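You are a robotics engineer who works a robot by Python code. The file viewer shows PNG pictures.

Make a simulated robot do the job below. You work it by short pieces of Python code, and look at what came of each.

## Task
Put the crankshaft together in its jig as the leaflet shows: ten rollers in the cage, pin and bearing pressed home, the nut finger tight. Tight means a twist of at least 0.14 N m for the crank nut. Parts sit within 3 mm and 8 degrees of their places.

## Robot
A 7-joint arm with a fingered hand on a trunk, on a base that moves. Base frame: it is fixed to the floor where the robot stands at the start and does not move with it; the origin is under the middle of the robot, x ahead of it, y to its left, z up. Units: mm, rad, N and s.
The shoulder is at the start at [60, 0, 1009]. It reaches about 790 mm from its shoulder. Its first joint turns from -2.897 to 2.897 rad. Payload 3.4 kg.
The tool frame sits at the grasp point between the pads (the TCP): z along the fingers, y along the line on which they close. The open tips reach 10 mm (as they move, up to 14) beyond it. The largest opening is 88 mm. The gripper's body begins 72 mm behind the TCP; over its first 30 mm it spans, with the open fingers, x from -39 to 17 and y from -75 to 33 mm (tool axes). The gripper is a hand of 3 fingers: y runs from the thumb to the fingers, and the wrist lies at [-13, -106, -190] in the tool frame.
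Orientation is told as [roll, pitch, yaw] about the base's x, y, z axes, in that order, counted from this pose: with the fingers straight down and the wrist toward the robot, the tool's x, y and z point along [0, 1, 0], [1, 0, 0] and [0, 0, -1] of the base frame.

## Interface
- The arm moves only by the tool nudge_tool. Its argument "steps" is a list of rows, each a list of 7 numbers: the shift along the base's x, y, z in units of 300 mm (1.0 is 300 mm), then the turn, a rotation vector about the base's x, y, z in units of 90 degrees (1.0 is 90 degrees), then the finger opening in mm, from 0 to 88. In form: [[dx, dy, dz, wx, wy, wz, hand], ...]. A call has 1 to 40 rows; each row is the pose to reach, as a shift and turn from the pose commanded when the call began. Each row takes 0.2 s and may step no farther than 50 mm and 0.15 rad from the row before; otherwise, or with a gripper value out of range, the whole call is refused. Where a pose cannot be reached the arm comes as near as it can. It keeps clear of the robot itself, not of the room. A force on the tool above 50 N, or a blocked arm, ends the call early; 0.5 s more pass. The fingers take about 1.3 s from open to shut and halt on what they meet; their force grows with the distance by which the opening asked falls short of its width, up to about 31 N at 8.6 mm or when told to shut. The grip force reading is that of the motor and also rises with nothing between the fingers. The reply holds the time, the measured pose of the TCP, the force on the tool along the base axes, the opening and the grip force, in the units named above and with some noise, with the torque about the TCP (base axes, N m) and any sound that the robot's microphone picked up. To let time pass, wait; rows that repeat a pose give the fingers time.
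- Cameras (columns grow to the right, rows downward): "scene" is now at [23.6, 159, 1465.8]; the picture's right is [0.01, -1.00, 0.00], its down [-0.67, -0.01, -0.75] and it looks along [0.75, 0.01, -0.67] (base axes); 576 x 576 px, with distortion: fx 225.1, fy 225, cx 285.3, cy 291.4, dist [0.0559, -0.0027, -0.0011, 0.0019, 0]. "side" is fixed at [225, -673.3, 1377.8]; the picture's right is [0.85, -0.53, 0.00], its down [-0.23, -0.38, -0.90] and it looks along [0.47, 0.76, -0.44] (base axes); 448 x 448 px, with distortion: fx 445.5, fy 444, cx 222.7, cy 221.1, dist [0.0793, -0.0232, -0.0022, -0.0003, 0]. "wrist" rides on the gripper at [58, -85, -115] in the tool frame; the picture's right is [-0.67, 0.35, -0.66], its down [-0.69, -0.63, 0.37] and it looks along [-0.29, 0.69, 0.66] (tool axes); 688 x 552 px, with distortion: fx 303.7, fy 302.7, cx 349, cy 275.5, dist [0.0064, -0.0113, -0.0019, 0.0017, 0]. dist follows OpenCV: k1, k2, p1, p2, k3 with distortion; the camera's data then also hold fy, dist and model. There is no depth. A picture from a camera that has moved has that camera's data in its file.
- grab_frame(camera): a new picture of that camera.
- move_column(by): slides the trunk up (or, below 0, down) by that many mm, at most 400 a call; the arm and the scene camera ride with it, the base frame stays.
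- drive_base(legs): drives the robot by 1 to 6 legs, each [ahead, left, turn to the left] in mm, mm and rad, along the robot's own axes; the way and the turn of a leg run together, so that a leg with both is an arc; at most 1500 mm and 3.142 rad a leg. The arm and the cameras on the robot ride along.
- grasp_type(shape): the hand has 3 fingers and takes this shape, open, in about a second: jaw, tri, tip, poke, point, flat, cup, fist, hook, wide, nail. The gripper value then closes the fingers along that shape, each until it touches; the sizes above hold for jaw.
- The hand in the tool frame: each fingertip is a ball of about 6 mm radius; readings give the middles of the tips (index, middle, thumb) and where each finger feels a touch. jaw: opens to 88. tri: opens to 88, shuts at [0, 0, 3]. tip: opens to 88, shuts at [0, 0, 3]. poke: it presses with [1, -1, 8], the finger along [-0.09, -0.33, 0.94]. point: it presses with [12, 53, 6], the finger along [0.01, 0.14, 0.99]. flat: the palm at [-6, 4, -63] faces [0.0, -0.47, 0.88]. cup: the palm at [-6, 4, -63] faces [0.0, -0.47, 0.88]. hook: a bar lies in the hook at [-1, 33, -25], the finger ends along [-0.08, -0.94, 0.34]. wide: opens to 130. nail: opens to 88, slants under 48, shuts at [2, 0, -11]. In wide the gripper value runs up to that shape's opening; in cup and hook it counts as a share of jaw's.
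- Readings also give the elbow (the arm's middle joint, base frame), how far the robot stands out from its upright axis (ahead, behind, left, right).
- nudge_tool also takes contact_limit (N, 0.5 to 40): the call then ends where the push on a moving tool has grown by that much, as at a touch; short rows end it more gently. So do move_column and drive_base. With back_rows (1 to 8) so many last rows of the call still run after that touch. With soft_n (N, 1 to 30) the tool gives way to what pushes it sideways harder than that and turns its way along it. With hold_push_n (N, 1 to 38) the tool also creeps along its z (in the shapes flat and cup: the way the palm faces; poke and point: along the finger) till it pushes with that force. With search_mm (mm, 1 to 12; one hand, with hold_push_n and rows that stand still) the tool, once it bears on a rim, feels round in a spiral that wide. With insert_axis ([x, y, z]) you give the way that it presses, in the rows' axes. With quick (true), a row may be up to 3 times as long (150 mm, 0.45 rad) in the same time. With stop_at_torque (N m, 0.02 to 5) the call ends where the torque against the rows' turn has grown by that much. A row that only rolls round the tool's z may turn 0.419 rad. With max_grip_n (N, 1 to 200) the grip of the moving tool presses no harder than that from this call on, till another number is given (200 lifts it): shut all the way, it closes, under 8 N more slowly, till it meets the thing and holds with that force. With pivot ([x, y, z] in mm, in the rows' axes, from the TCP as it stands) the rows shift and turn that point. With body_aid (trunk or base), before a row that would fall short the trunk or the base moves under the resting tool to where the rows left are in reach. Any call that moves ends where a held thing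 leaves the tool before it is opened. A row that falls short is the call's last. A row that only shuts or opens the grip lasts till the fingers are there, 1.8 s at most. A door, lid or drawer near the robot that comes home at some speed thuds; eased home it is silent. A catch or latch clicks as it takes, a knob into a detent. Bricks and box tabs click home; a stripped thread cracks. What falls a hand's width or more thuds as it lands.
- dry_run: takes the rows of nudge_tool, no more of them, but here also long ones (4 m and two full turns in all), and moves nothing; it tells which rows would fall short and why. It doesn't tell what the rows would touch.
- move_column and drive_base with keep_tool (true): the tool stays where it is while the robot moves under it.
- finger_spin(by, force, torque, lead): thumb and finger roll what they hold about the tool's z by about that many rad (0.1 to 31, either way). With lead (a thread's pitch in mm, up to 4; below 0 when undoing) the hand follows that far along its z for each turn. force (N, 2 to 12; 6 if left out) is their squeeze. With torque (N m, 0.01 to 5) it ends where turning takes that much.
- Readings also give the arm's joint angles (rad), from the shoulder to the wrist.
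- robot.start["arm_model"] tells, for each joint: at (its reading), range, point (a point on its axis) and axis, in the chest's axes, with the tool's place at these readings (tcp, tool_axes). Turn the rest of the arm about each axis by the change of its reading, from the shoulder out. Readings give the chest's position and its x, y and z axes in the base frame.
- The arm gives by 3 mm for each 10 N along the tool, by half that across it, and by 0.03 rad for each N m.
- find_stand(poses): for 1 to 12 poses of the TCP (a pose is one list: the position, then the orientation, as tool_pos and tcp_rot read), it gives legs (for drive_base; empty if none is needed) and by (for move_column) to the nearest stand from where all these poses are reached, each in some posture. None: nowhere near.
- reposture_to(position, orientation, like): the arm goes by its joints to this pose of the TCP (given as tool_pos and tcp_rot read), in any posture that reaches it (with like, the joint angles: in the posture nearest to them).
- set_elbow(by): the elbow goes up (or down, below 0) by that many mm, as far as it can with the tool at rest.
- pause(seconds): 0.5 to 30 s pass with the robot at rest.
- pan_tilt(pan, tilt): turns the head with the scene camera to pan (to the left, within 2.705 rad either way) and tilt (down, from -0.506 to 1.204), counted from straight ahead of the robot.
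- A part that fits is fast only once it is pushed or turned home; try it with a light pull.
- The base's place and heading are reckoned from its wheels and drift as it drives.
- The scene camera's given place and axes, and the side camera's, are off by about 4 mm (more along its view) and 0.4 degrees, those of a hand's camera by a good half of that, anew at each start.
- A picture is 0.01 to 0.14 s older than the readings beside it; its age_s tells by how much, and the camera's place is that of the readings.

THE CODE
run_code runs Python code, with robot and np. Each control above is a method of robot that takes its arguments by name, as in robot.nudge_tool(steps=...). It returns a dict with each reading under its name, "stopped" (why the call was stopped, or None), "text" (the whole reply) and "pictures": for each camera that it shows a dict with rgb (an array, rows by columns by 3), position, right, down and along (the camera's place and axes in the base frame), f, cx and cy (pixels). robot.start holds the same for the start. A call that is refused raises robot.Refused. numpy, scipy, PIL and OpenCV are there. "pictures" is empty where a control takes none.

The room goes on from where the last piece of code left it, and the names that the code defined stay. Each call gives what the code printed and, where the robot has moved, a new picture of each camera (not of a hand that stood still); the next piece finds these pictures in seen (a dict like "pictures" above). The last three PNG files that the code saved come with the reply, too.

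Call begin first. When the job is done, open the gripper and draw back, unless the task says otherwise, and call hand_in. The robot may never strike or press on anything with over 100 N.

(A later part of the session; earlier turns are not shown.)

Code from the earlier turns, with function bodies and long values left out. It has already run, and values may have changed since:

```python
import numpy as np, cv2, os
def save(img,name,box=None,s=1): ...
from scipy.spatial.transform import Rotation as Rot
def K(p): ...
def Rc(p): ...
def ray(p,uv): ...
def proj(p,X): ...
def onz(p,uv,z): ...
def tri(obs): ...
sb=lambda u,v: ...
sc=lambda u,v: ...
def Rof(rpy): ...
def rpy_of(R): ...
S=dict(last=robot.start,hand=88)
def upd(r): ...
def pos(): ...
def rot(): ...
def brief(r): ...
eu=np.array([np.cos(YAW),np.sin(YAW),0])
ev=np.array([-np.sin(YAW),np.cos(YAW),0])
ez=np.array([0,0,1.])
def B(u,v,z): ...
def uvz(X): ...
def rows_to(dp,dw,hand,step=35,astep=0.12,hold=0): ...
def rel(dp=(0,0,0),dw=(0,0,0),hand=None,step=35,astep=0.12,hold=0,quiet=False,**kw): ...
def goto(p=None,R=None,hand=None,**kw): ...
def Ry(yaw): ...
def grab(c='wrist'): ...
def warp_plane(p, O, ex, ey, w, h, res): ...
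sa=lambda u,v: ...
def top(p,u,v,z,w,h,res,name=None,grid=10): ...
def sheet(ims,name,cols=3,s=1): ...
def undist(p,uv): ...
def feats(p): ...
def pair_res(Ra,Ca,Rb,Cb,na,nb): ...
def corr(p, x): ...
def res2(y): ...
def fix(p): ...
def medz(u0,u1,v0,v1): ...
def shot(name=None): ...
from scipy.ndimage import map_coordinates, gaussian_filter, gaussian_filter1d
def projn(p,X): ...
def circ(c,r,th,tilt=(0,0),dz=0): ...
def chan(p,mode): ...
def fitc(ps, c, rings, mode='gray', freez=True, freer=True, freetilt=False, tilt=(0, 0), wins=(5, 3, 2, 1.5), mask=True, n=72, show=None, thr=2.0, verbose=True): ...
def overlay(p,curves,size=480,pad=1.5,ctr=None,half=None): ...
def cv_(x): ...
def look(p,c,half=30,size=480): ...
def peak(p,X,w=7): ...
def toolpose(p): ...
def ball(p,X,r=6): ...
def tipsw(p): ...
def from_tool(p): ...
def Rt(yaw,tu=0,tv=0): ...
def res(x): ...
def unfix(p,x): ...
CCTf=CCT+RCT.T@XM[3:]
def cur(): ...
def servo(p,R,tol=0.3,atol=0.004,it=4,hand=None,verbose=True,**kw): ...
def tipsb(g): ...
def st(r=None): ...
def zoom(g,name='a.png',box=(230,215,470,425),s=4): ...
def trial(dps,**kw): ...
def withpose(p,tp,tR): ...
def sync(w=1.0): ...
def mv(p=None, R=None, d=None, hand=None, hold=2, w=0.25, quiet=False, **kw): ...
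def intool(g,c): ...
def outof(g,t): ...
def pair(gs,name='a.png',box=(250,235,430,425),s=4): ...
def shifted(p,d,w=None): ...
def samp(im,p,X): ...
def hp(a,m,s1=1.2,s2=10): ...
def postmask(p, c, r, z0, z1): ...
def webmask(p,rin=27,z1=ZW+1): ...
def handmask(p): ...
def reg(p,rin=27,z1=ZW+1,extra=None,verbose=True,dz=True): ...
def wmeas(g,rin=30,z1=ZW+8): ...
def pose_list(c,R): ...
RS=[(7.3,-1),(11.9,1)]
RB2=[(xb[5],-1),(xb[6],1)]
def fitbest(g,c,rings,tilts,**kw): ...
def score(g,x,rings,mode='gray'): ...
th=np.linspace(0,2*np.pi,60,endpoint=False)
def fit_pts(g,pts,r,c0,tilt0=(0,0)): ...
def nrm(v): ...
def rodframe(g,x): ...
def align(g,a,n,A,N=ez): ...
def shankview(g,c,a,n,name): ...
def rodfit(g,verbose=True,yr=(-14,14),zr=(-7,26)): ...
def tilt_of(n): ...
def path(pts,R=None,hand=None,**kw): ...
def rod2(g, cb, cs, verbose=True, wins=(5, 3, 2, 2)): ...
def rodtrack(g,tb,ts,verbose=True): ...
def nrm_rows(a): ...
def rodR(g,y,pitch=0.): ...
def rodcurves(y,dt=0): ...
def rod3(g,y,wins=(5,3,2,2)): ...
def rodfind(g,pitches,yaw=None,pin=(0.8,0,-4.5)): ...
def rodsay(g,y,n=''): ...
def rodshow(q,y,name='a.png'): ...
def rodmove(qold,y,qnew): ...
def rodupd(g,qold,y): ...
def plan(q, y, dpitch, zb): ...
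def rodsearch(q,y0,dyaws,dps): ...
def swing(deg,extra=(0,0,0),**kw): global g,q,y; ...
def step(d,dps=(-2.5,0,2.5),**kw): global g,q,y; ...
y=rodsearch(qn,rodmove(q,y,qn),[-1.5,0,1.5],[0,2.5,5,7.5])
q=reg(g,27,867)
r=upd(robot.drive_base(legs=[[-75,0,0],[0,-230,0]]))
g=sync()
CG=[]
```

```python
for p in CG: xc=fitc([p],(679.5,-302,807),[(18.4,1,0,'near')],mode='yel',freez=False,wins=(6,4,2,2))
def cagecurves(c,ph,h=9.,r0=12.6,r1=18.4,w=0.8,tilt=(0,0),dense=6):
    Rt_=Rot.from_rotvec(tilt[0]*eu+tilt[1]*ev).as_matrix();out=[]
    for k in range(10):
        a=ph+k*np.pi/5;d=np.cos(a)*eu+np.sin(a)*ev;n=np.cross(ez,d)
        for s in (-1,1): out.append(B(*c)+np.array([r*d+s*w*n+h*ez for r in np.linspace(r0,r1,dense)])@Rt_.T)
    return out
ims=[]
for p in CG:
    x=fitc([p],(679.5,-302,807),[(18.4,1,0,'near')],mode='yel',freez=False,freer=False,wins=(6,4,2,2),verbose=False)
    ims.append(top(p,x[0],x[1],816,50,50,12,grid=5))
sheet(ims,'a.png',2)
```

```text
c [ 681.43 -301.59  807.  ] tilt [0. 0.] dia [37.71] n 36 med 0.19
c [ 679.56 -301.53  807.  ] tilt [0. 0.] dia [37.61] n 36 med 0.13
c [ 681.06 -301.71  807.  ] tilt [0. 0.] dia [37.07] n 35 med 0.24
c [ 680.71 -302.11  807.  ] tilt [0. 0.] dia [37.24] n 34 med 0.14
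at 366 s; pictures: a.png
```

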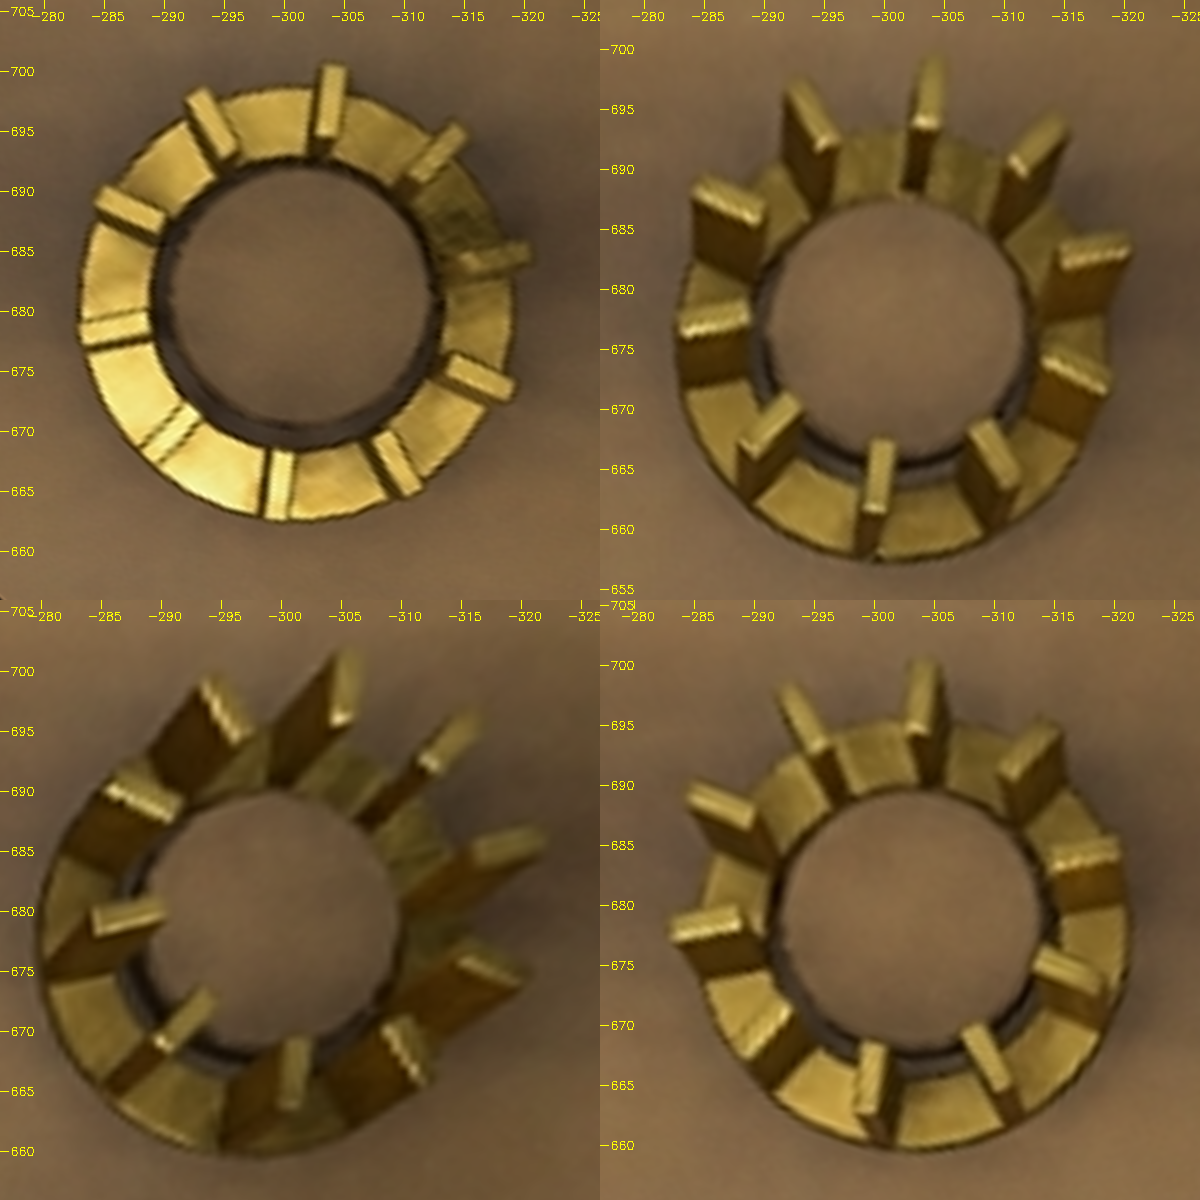

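```python
g=mv((740,-250,940),Ry(0),hand=10)
LV=[]
for c,yw in [((835,-235,900),-0.15),((845,-270,960),-0.55),((830,-320,965),-0.7)]:
    LV.append(mv(c,Ry(yw)))
LU=nrm(0.5*eu+0.866*ez);L0=B(878,-15,808)
def leaf(p,dv,up,w,h,res): return warp_plane(p,L0-ev*dv+LU*up,-ev,-LU,w,h,res)
save(leaf(LV[0],125,130,110,100,9),'a.png')
save(leaf(LV[1],290,215,180,100,8),'b.png')
save(leaf(LV[2],330,215,180,100,8),'c.png')
```

```text
at [ 742.13 -248.43  939.63] cmd [ 740.3  -249.7   940.08] t 367.7 gap 10.8 grip 0.1 tips [[0.3, 9.6, 3.3], [-7.0, -3.3, -38.6], [-0.4, -11.5, 1.8]] touch None F [-0.13, -0.2, -0.12] T [-0.04, -0.03, 0.01] stop None
at [ 835.54 -234.24  900.6 ] cmd [ 835.11 -234.9   900.18] t 369.8 gap 10.1 grip 0.1 tips [[-0.5, 11.4, 3.6], [-7.0, -3.3, -38.6], [-0.2, -12.0, 1.7]] touch None F [0.25, -0.19, 0.01] T [-0.02, 0.04, -0.02] stop None
at [ 845.05 -269.97  960.44] cmd [ 845.06 -270.09  960.2 ] t 371.1 gap 10.1 grip 0.1 tips [[-0.5, 11.4, 3.6], [-7.0, -3.3, -38.6], [-0.2, -12.0, 1.7]] touch None F [-0.09, -0.74, 0.35] T [-0.04, 0.02, 0.03] stop None
at [ 828.12 -318.66  963.94] cmd [ 829.62 -319.74  964.78] t 372.1 gap 10.1 grip 0.1 tips [[-0.5, 11.4, 3.6], [-7.0, -3.3, -38.6], [-0.2, -12.0, 1.7]] touch None F [-0.67, -0.26, 0.08] T [0.01, 0.01, 0.01] stop None
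at 372 s; pictures: scene, wrist, side, a.png, b.png, c.png
```

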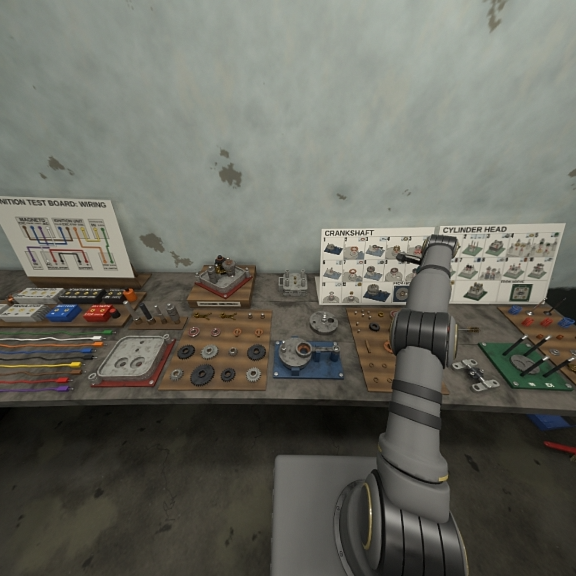

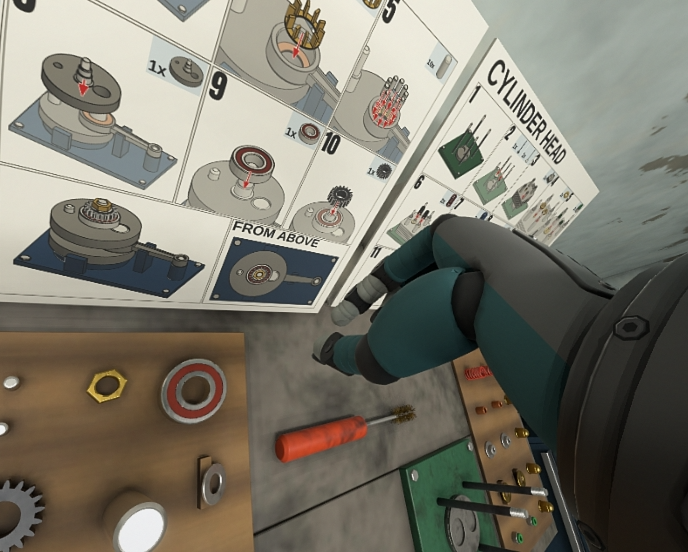

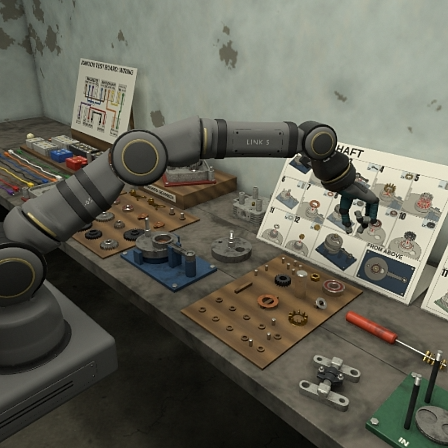

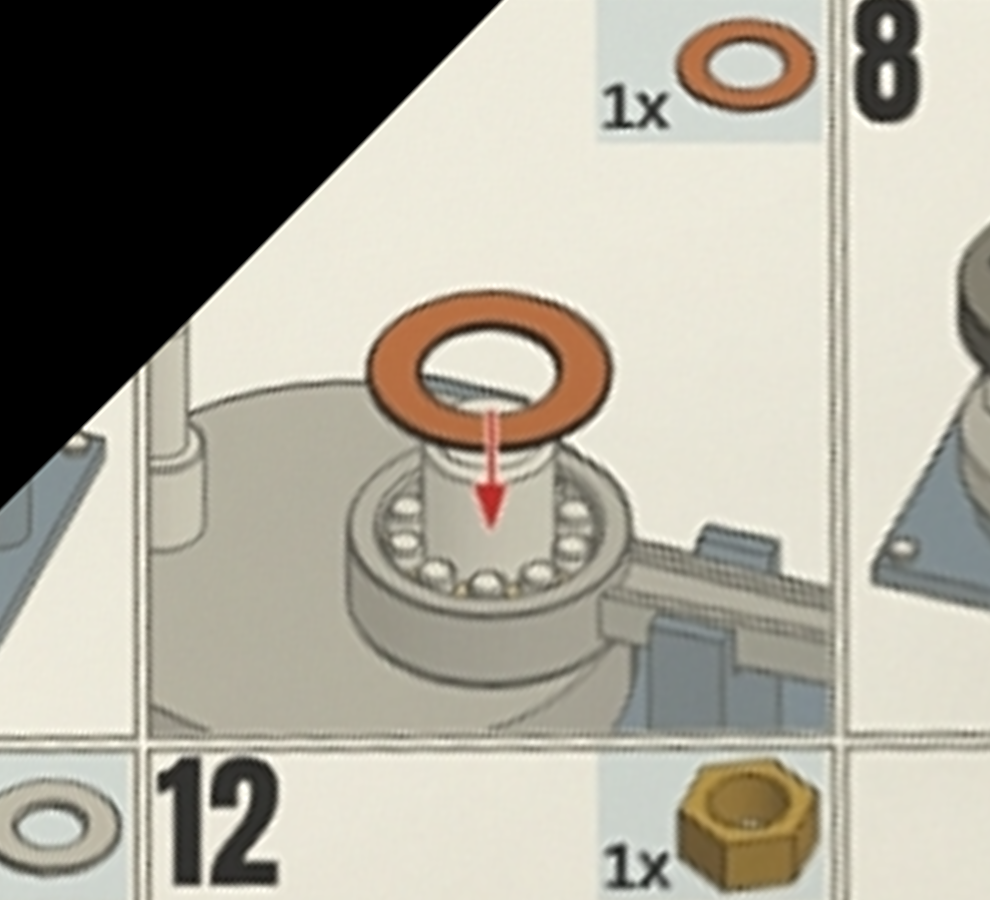

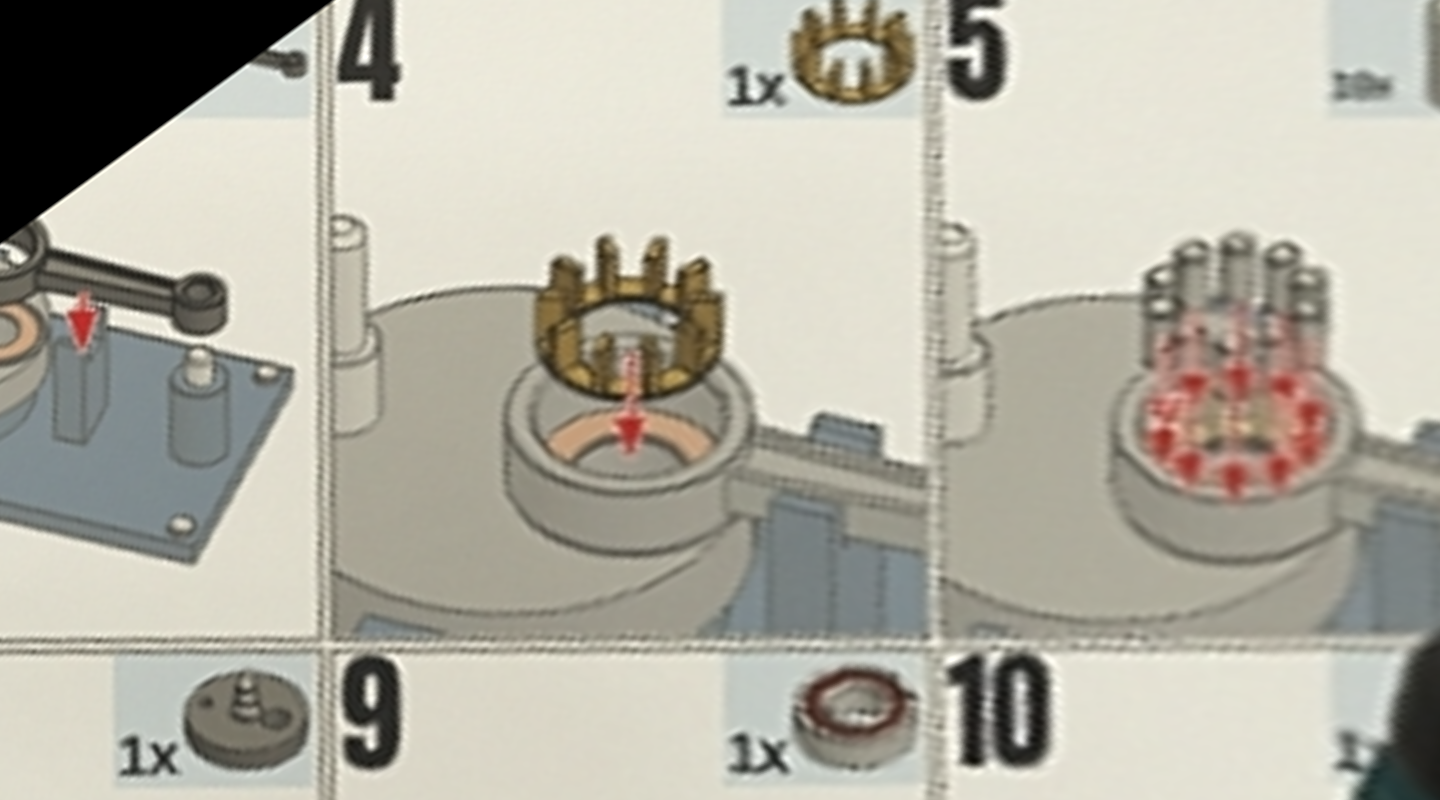

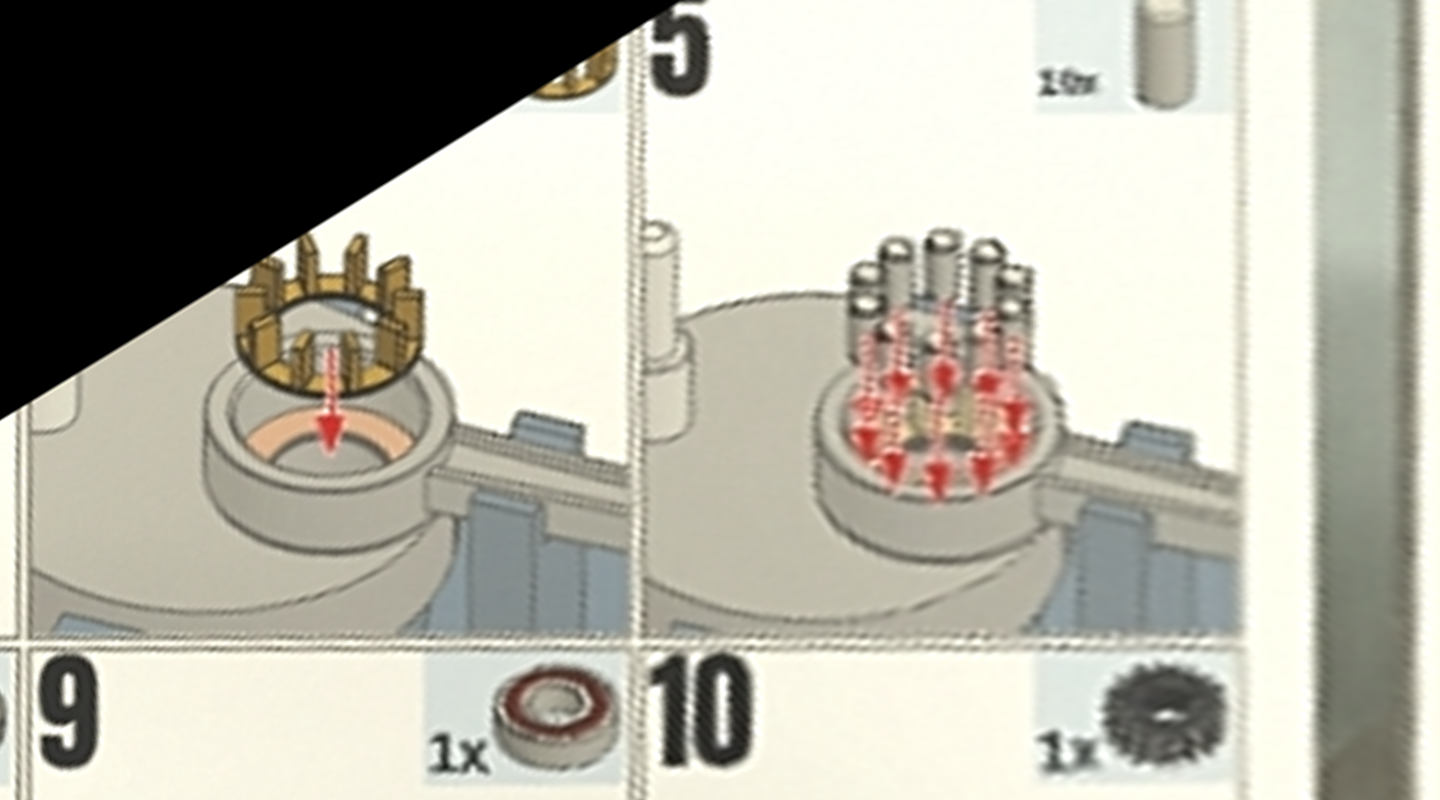

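```python
g=mv((740,-300,920),Ry(0),hand=44)
upd(robot.grasp_type(shape='nail'))
g=mv((680.5,-303,850),Ry(0.187),hand=44,max_grip_n=10)
g=mv((680.5,-303,822),step=8)
def cagefit(g,c,ph,freetilt=False,freez=False,verbose=True,tilt=(0,0)):
    # c: centre of the base ring's top face
    im=gaussian_filter(chan(g,'yel')-0.55*chan(g,'R')*0.5,0.6)
    x=fitc([g],c,[(18.6,1,0,'near')],mode='yel',freez=False,freer=False,wins=(6,4,2,2),verbose=False,mask=False,tilt=tilt)
    if verbose: print('cage',x[:3],'tool',intool(g,x[:3]))
    return x
def cageshow(g,x,ph,name='a.png',half=70):
    save(overlay(g,[circ(x[:3],18.6,th,x[3:5]),circ(x[:3],12.5,th,x[3:5])]+cagecurves(x[:3],ph,tilt=x[3:5],dense=4),size=900,half=half,ctr=projn(g,B(*x[:3])+4*ez)),name)
x=cagefit(g,(680.5,-302,807),0);t=intool(g,x[:3])
tm=np.mean(np.array(g['tips'])[::2],0);e=uvz(S['cR']@(t-tm));e[2]=-11;print(e)
g=mv(d=e,step=4)
x=cagefit(g,x[:3],0);cageshow(g,x,np.radians(-7.3))
```

```text
at [ 738.69 -299.89  920.23] cmd [ 739.68 -300.09  919.98] t 373.8 gap 42.9 grip 0.0 tips [[-0.2, 28.3, 2.7], [-7.0, -3.3, -38.6], [0.2, -29.0, 2.6]] touch None F [-0.83, 0.38, 0.07] T [-0.06, -0.02, 0.02] stop None
at [ 680.04 -301.43  849.75] cmd [ 680.4  -302.75  850.02] t 376.1 gap 41.8 grip 0.0 tips [[0.7, 25.5, -11.4], [-6.5, -3.2, -39.7], [-0.6, -27.7, -11.5]] touch None F [-0.04, -0.1, -0.36] T [0.02, 0.0, 0.01] stop None
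at [ 681.22 -302.81  822.21] cmd [ 680.57 -303.07  822.06] t 377.4 gap 43.6 grip 0.0 tips [[1.3, 28.5, -10.7], [-7.1, -3.0, -39.1], [-0.2, -29.4, -11.0]] touch None F [0.1, 0.03, -0.63] T [-0.01, 0.01, 0.02] stop None
cage [ 682.55 -300.69  807.  ] tool [ 1.87  1.65 15.21]
[  1.85   1.67 -11.  ]
at [ 681.82 -300.97  812.1 ] cmd [ 682.38 -301.4   811.29] t 378.5 gap 43.6 grip 0.2 tips [[1.3, 28.5, -10.7], [-7.1, -3.0, -39.1], [-0.2, -29.4, -11.0]] touch None F [-0.5, 0.14, -0.03] T [-0.01, 0.0, -0.02] stop None
cage [ 681.56 -301.27  807.  ] tool [-0.24 -0.32  5.1 ]
at 379 s; pictures: scene, wrist, side, a.png
```

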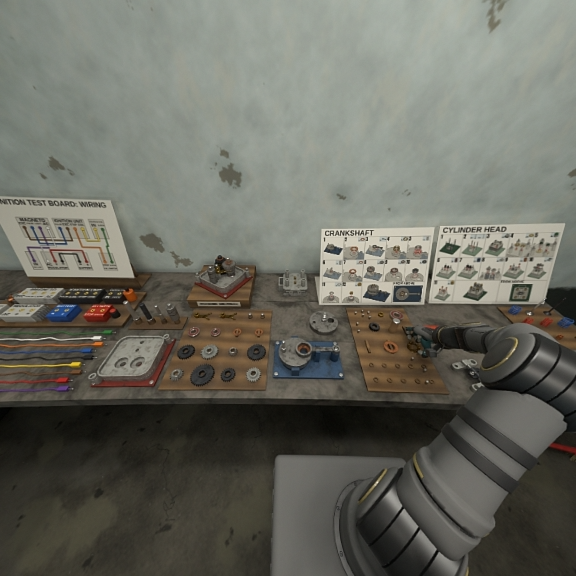

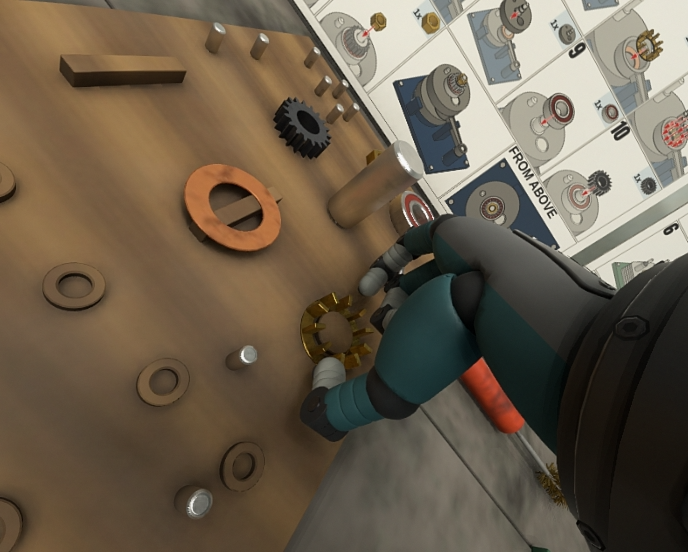

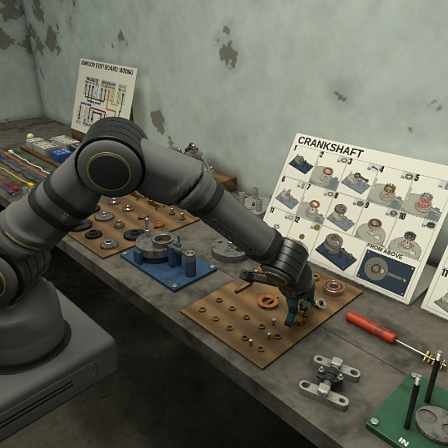

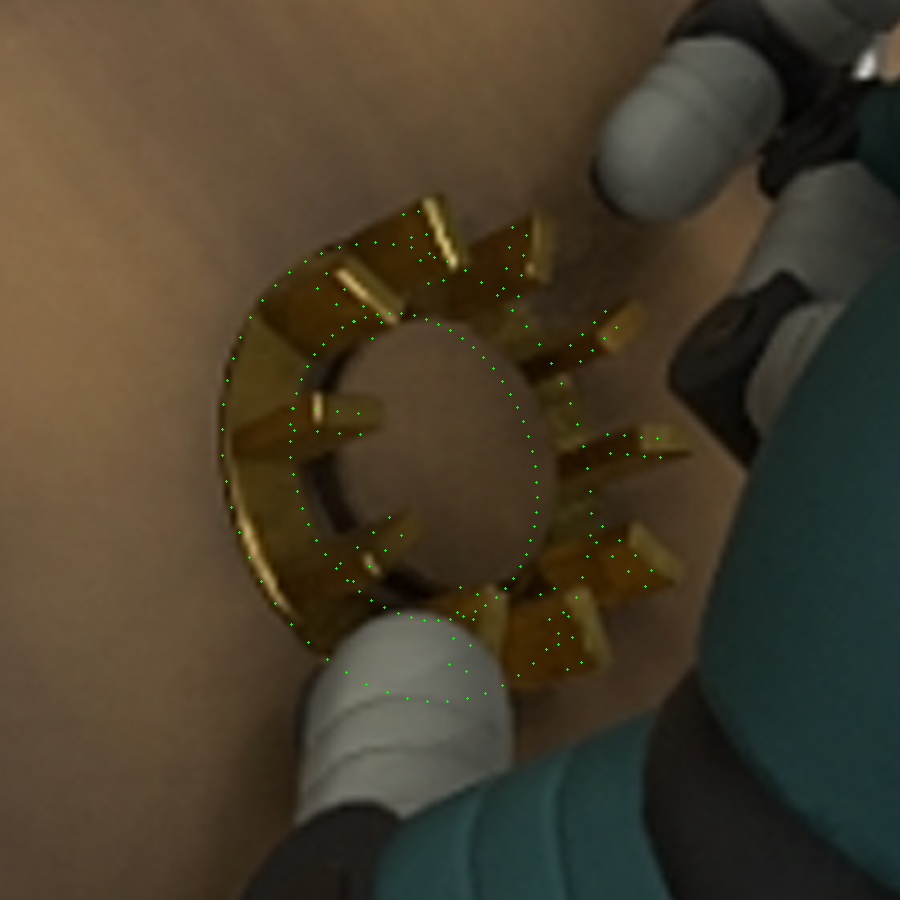

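```python
x=cagefit(g,(x[0],x[1],805.8),0);t=intool(g,x[:3])
e=uvz(S['cR']@(t-np.array([0.9,-0.5,0])));e[2]=-3;print(e)
g=mv(d=e,step=3)
g=mv(d=(0,0,-9),step=1.2,contact_limit=2.5)
x=cagefit(g,x[:3],0)
g=mv(hold=2,hold_push_n=2.5)
g0=mv(hand=26,max_grip_n=4,hold_push_n=2,hold=3)
x=cagefit(g0,x[:3],0);TC=intool(g0,x[:3])
g=mv(d=(0,0,15),step=5)
pair([g0,g],box=(280,260,400,390),s=6)
```

```text
cage [ 682.42 -301.51  805.8 ] tool [-0.64  0.47  6.3 ]
[ 1.25 -1.34 -3.  ]
at [ 682.38 -303.2   808.3 ] cmd [ 683.34 -302.98  808.24] t 379.4 gap 43.6 grip 0.1 tips [[1.3, 28.5, -10.7], [-7.1, -3.0, -39.1], [-0.2, -29.4, -11.0]] touch None F [-0.03, -0.03, -0.06] T [0.01, 0.0, 0.01] stop None
at [ 684.23 -302.7   801.59] cmd [ 684.42 -303.55  801.71] t 381.6 gap 43.6 grip 0.1 tips [[1.3, 28.5, -10.7], [-7.1, -3.0, -39.1], [-0.2, -29.4, -11.0]] touch [None, None, [-3.2, -25.3, -4.4]] F [-0.1, 0.1, 0.5] T [0.01, 0.01, -0.01] stop stopped in row 8: the force on the tool changed by as much as was asked; the commanded pose now lies on the row's line, as far along as the tool got
cage [ 682.18 -301.14  805.8 ] tool [ 1.91 -1.72 -4.22]
at [ 684.05 -302.62  801.5 ] cmd [ 684.23 -303.48  801.62] t 382.3 gap 43.6 grip 0.0 tips [[1.3, 28.5, -10.7], [-7.1, -3.0, -39.1], [0.2, -28.1, -11.1]] touch [None, None, [-2.6, -25.1, -4.4]] F [0.04, -0.1, 1.8] T [-0.04, 0.06, 0.01] stop None
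at [ 682.34 -303.94  801.4 ] cmd [ 683.06 -304.36  801.52] t 383.7 gap 31.3 grip 4.5 tips [[0.5, 21.1, -9.6], [-7.8, -2.4, -44.3], [1.5, -23.9, -10.8]] touch [[1.9, 18.0, -5.1], None, [-0.5, -20.0, -5.0]] F [0.27, 0.0, 2.31] T [0.06, -0.03, -0.02] stop None
cage [ 682.31 -302.32  805.8 ] tool [ 1.59  0.29 -4.4 ]
at [ 683.08 -304.97  815.55] cmd [ 682.96 -304.44  816.28] t 384.9 gap 31.0 grip 3.5 tips [[0.5, 21.1, -9.6], [-7.7, -3.7, -45.3], [1.5, -23.9, -10.8]] touch [[1.3, 18.8, -5.1], None, [0.1, -19.6, -5.2]] F [0.03, -0.08, -0.09] T [0.0, -0.01, 0.0] stop None
at 385 s; pictures: scene, wrist, side, a.png
```

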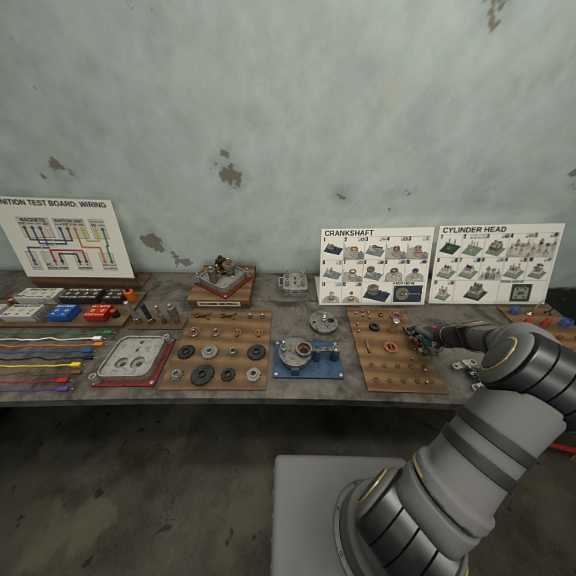

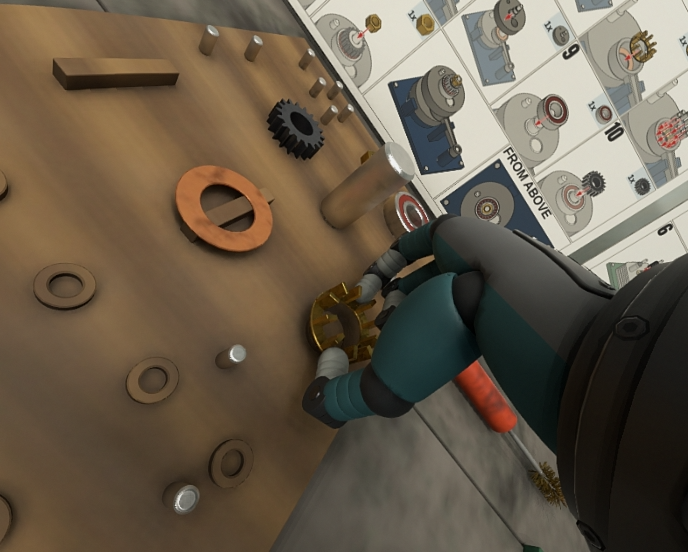

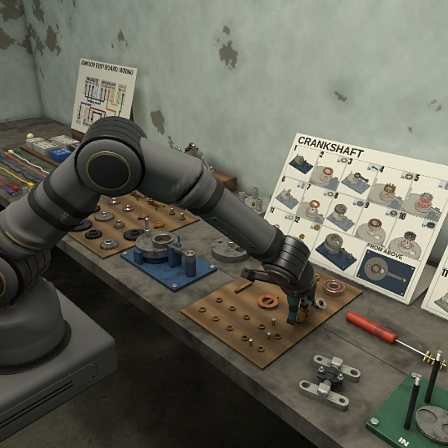

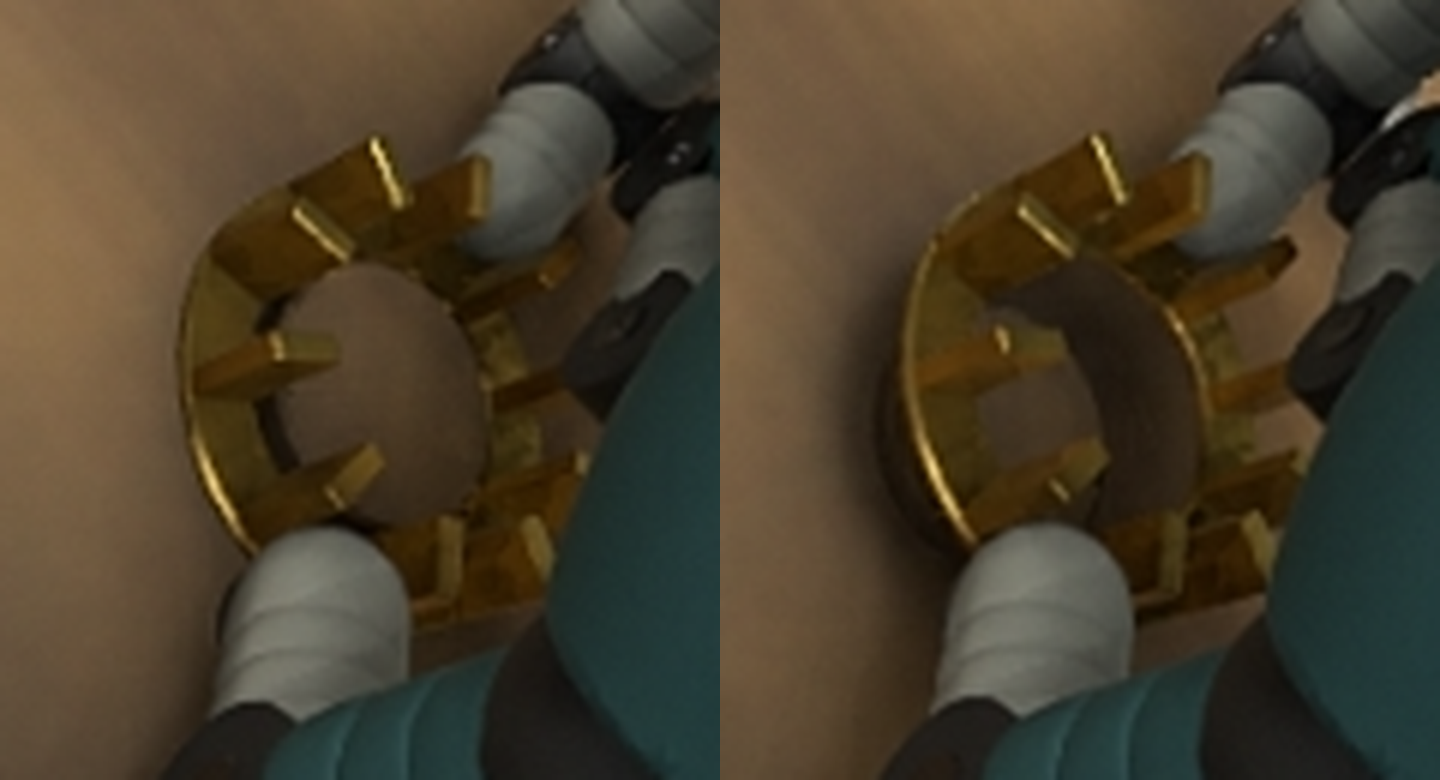

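```python
ZR=866.3
g=mv(d=(0,0,85),step=12)
g=mv((634,66,900),Ry(0.314),step=25)
g=mv(d=(0,0,-28),step=6)
def rodring(q,verbose=True,c=(634,68),mask=False):
    return fitc([q],(c[0],c[1],ZR),[(25.2,1,0,'near'),(20.65,-1,0,'near')],freez=False,freer=False,wins=(3,2,1.5),verbose=verbose,mask=mask)
q=reg(g,28,ZR+20);xr=rodring(q)
x=cagefit(q,outof(q,TC),0)
save(overlay(q,[circ(x[:3],18.6,th),circ(xr[:3],25.2,th),circ(xr[:3],20.65,th)]+cagecurves(x[:3],0,h=11,dense=4),size=1000,half=70,ctr=np.array([325,325])),'a.png')
```

```text
at [ 683.11 -304.53  900.81] cmd [ 683.04 -304.43  901.2 ] t 387.1 gap 31.0 grip 3.9 tips [[0.5, 21.1, -9.6], [-6.4, -3.6, -45.7], [1.5, -23.9, -10.8]] touch [[1.1, 18.1, -4.3], None, [0.2, -20.2, -5.2]] F [0.06, 0.05, -0.16] T [0.02, -0.01, -0.07] stop None
at [635.8   66.64 898.12] cmd [634.62  66.14 899.63] t 391.4 gap 30.6 grip 4.2 tips [[0.7, 21.4, -11.0], [-7.1, -1.8, -45.8], [1.5, -23.9, -10.8]] touch [[1.8, 18.1, -4.3], None, [0.0, -20.5, -5.5]] F [0.08, 0.03, -0.16] T [0.02, 0.0, 0.01] stop None
at [633.64  66.41 869.69] cmd [634.55  66.18 871.22] t 392.9 gap 30.6 grip 4.0 tips [[0.7, 21.4, -11.0], [-7.1, -1.8, -45.8], [1.5, -23.9, -10.8]] touch [[1.0, 17.7, -4.9], None, [-0.1, -19.7, -4.8]] F [0.55, -0.01, -0.54] T [0.0, 0.02, 0.02] stop None
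reg [ 1.34 -1.94  0.52 -0.28  1.14] n 13189 corr 0.94
c [635.42  67.39 866.3 ] tilt [0. 0.] dia [50.4 41.3] n 53 med 0.37
cage [634.18  65.83 874.61] tool [ 1.54 -0.35 -4.39]
at 393 s; pictures: scene, wrist, side, a.png
```

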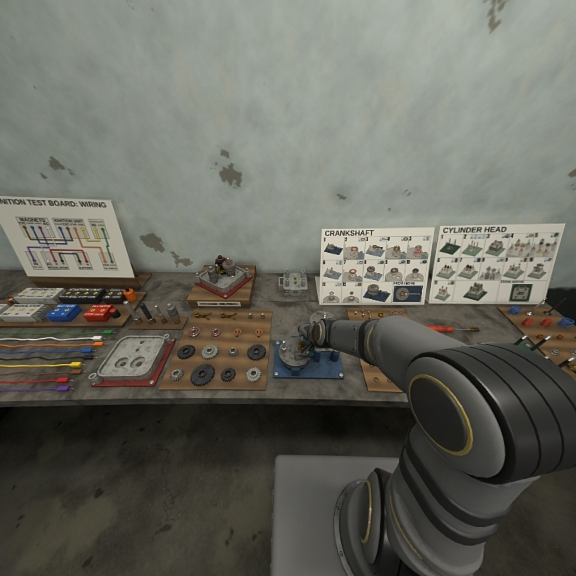

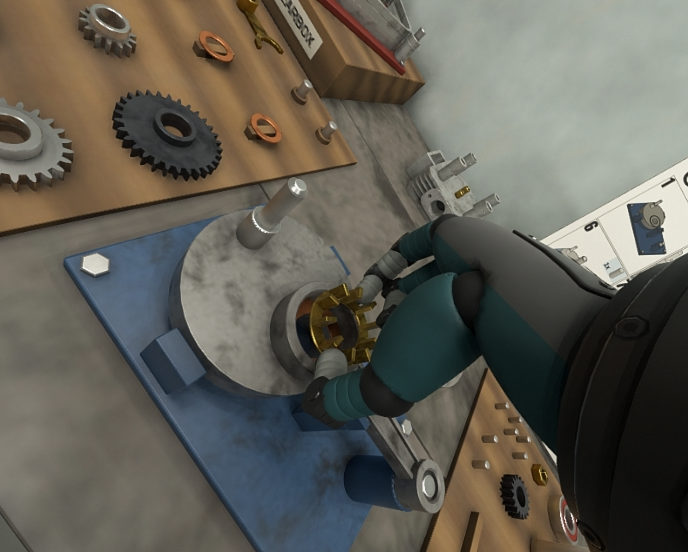

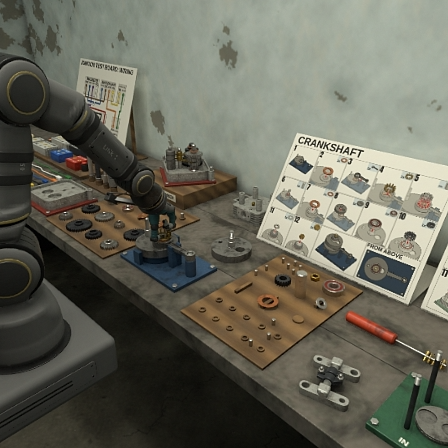

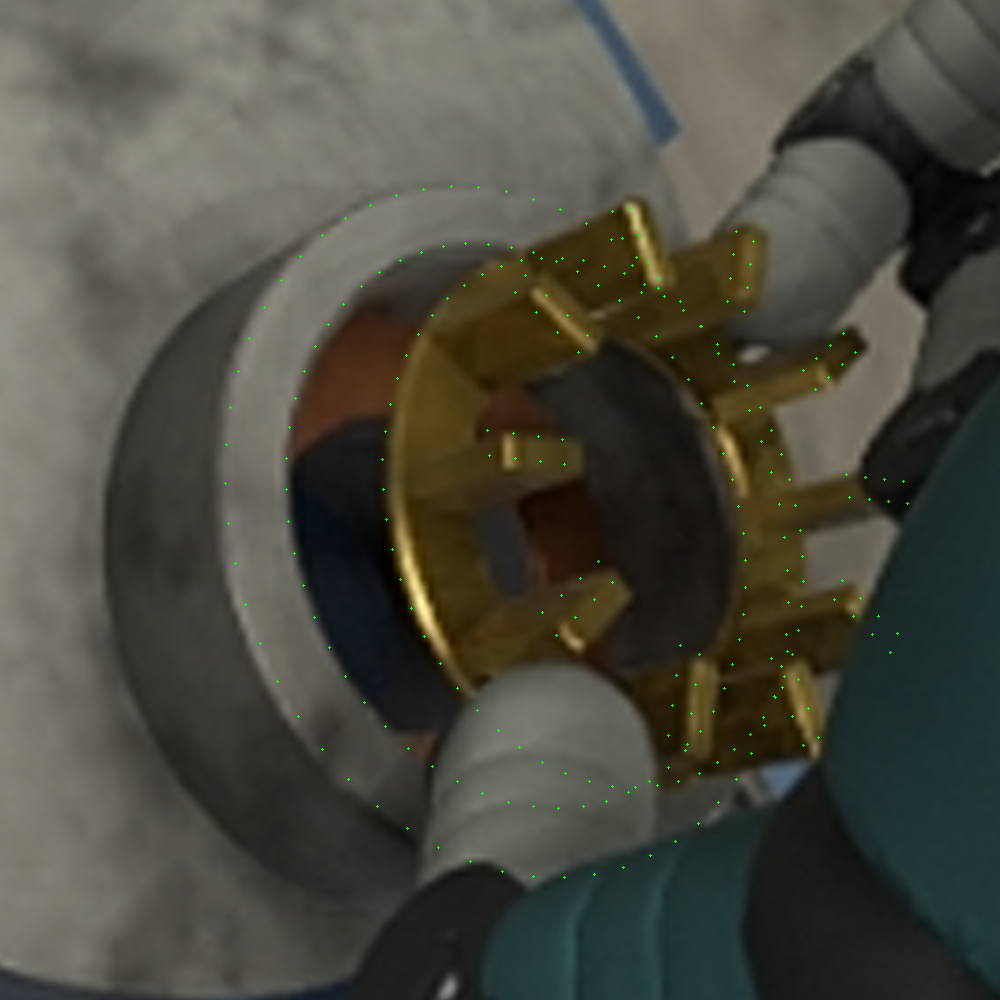

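```python
RC=np.array([634.2,67.8]);TC=np.array([1.3,-0.6,-4.5])
def center_on(tool_pt,target,z=None,tol=0.4,it=5,rin=28,z1=ZR+16,**kw):
    global g,q
    for i in range(it+1):
        q=reg(g,rin,z1,verbose=False);c=outof(q,tool_pt);e=np.r_[np.array(target[:2])-c[:2],0 if z is None else z-c[2]]
        print('  pt',c,'err',e,'cc %.2f'%q['cc'])
        if (np.hypot(*e[:2])<tol and abs(e[2])<0.9) or i==it: break
        g=mv(d=e,quiet=True,step=4,**kw)
    return c
center_on(TC,RC,ZR+2.5)
g=mv(d=(0,0,-7),step=1,contact_limit=1.5)
q=reg(g,28,ZR+14);print(outof(q,TC))
save(overlay(q,[circ(outof(q,TC),18.6,th),circ([*RC,ZR],20.65,th)],size=1000,half=70,ctr=np.array([325,325])),'a.png')
```

```text
pt [634.02  65.53 874.7 ] err [ 0.18  2.27 -5.9 ] cc 0.94
  pt [635.13  68.12 869.95] err [-0.93 -0.32 -1.15] cc 0.94
  pt [634.11  68.16 869.  ] err [ 0.09 -0.36 -0.2 ] cc 0.94
at [633.63  68.98 861.68] cmd [634.15  67.96 862.65] t 395.6 gap 31.0 grip 4.3 tips [[0.7, 21.4, -11.0], [-7.1, -1.8, -45.8], [1.5, -23.9, -10.8]] touch [[0.8, 17.9, -5.9], None, [0.6, -20.6, -5.2]] F [0.4, 0.3, 1.0] T [-0.01, 0.03, 0.02] stop stopped in row 3: the force on the tool changed by as much as was asked; the commanded pose now lies on the row's line, as far along as the tool got
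reg [ 1.07 -2.11  2.03 -1.65  1.14] n 13034 corr 0.94
[633.74  67.93 868.21]
at 396 s; pictures: scene, wrist, side, a.png
```

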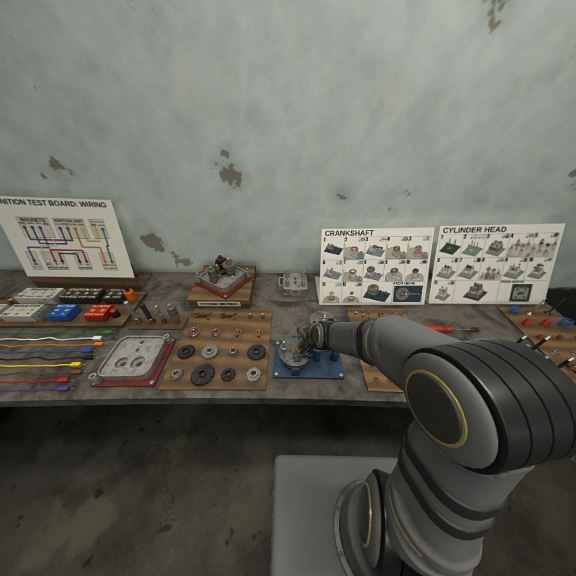

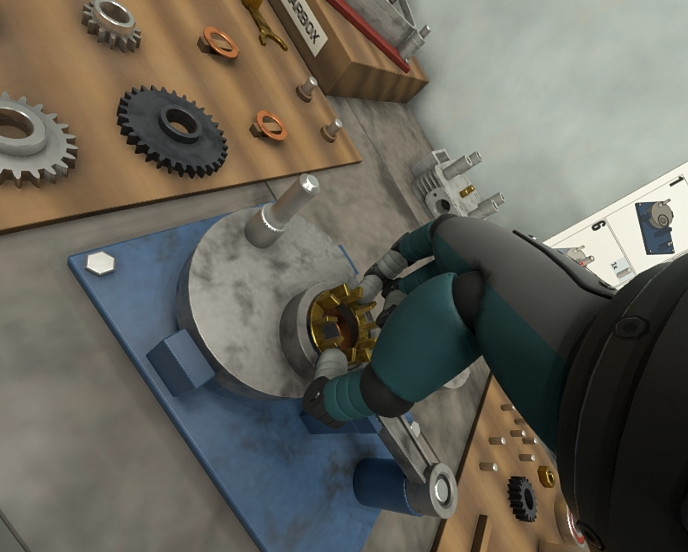

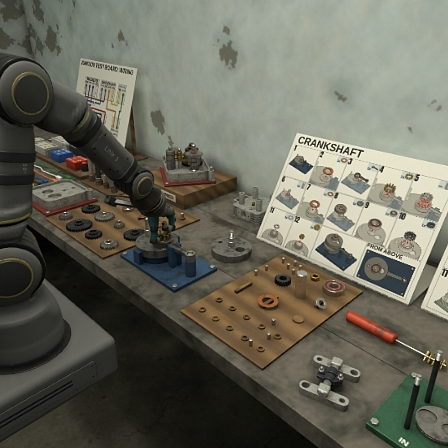

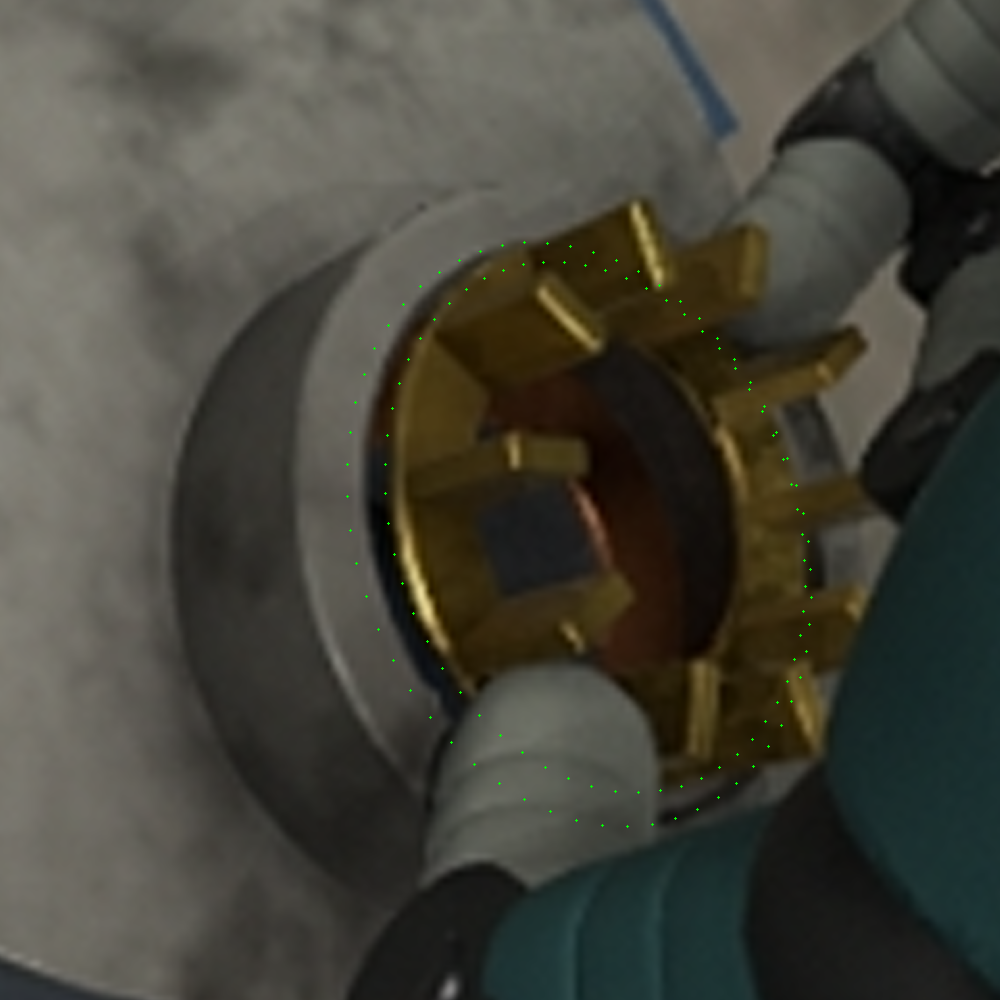

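```python
g=mv(d=(0.2,-0.1,0.3),hand=42,max_grip_n=10,hold=3)
ga=g
g=mv(d=(0,0,25),step=6)
def jigtop(name='a.png',yaw=0.3,z=905,zv=863,res=16):
    global g,q
    R_=Ry(yaw);c=np.array([634.2-12,67.8+5,0])-uvz(R_@CCTf);g=mv((c[0],c[1],z),R_,quiet=True)
    q=reg(g,28,ZR+1);top(q,634.2,67.8,zv,60,60,res,name,grid=5);return q
q=jigtop();pair([ga],'b.png',box=(260,260,400,390),s=6)
```

```text
at [635.15  68.87 863.25] cmd [634.5   68.11 863.09] t 397.4 gap 41.7 grip 0.1 tips [[0.8, 27.0, -10.1], [-6.7, -2.4, -40.5], [-0.2, -28.1, -11.3]] touch None F [0.04, -0.01, 0.13] T [0.0, 0.03, 0.03] stop None
at [633.39  68.04 888.73] cmd [634.29  68.05 888.44] t 398.8 gap 41.8 grip 0.0 tips [[0.8, 27.0, -10.1], [-6.7, -2.4, -40.5], [-0.2, -28.1, -11.3]] touch None F [-0.22, 0.09, 0.47] T [-0.03, -0.05, 0.0] stop None
reg [-0.59 -1.87  0.6  -1.58  1.12] n 8182 corr 0.91
at 401 s; pictures: scene, wrist, side, a.png, b.png
```

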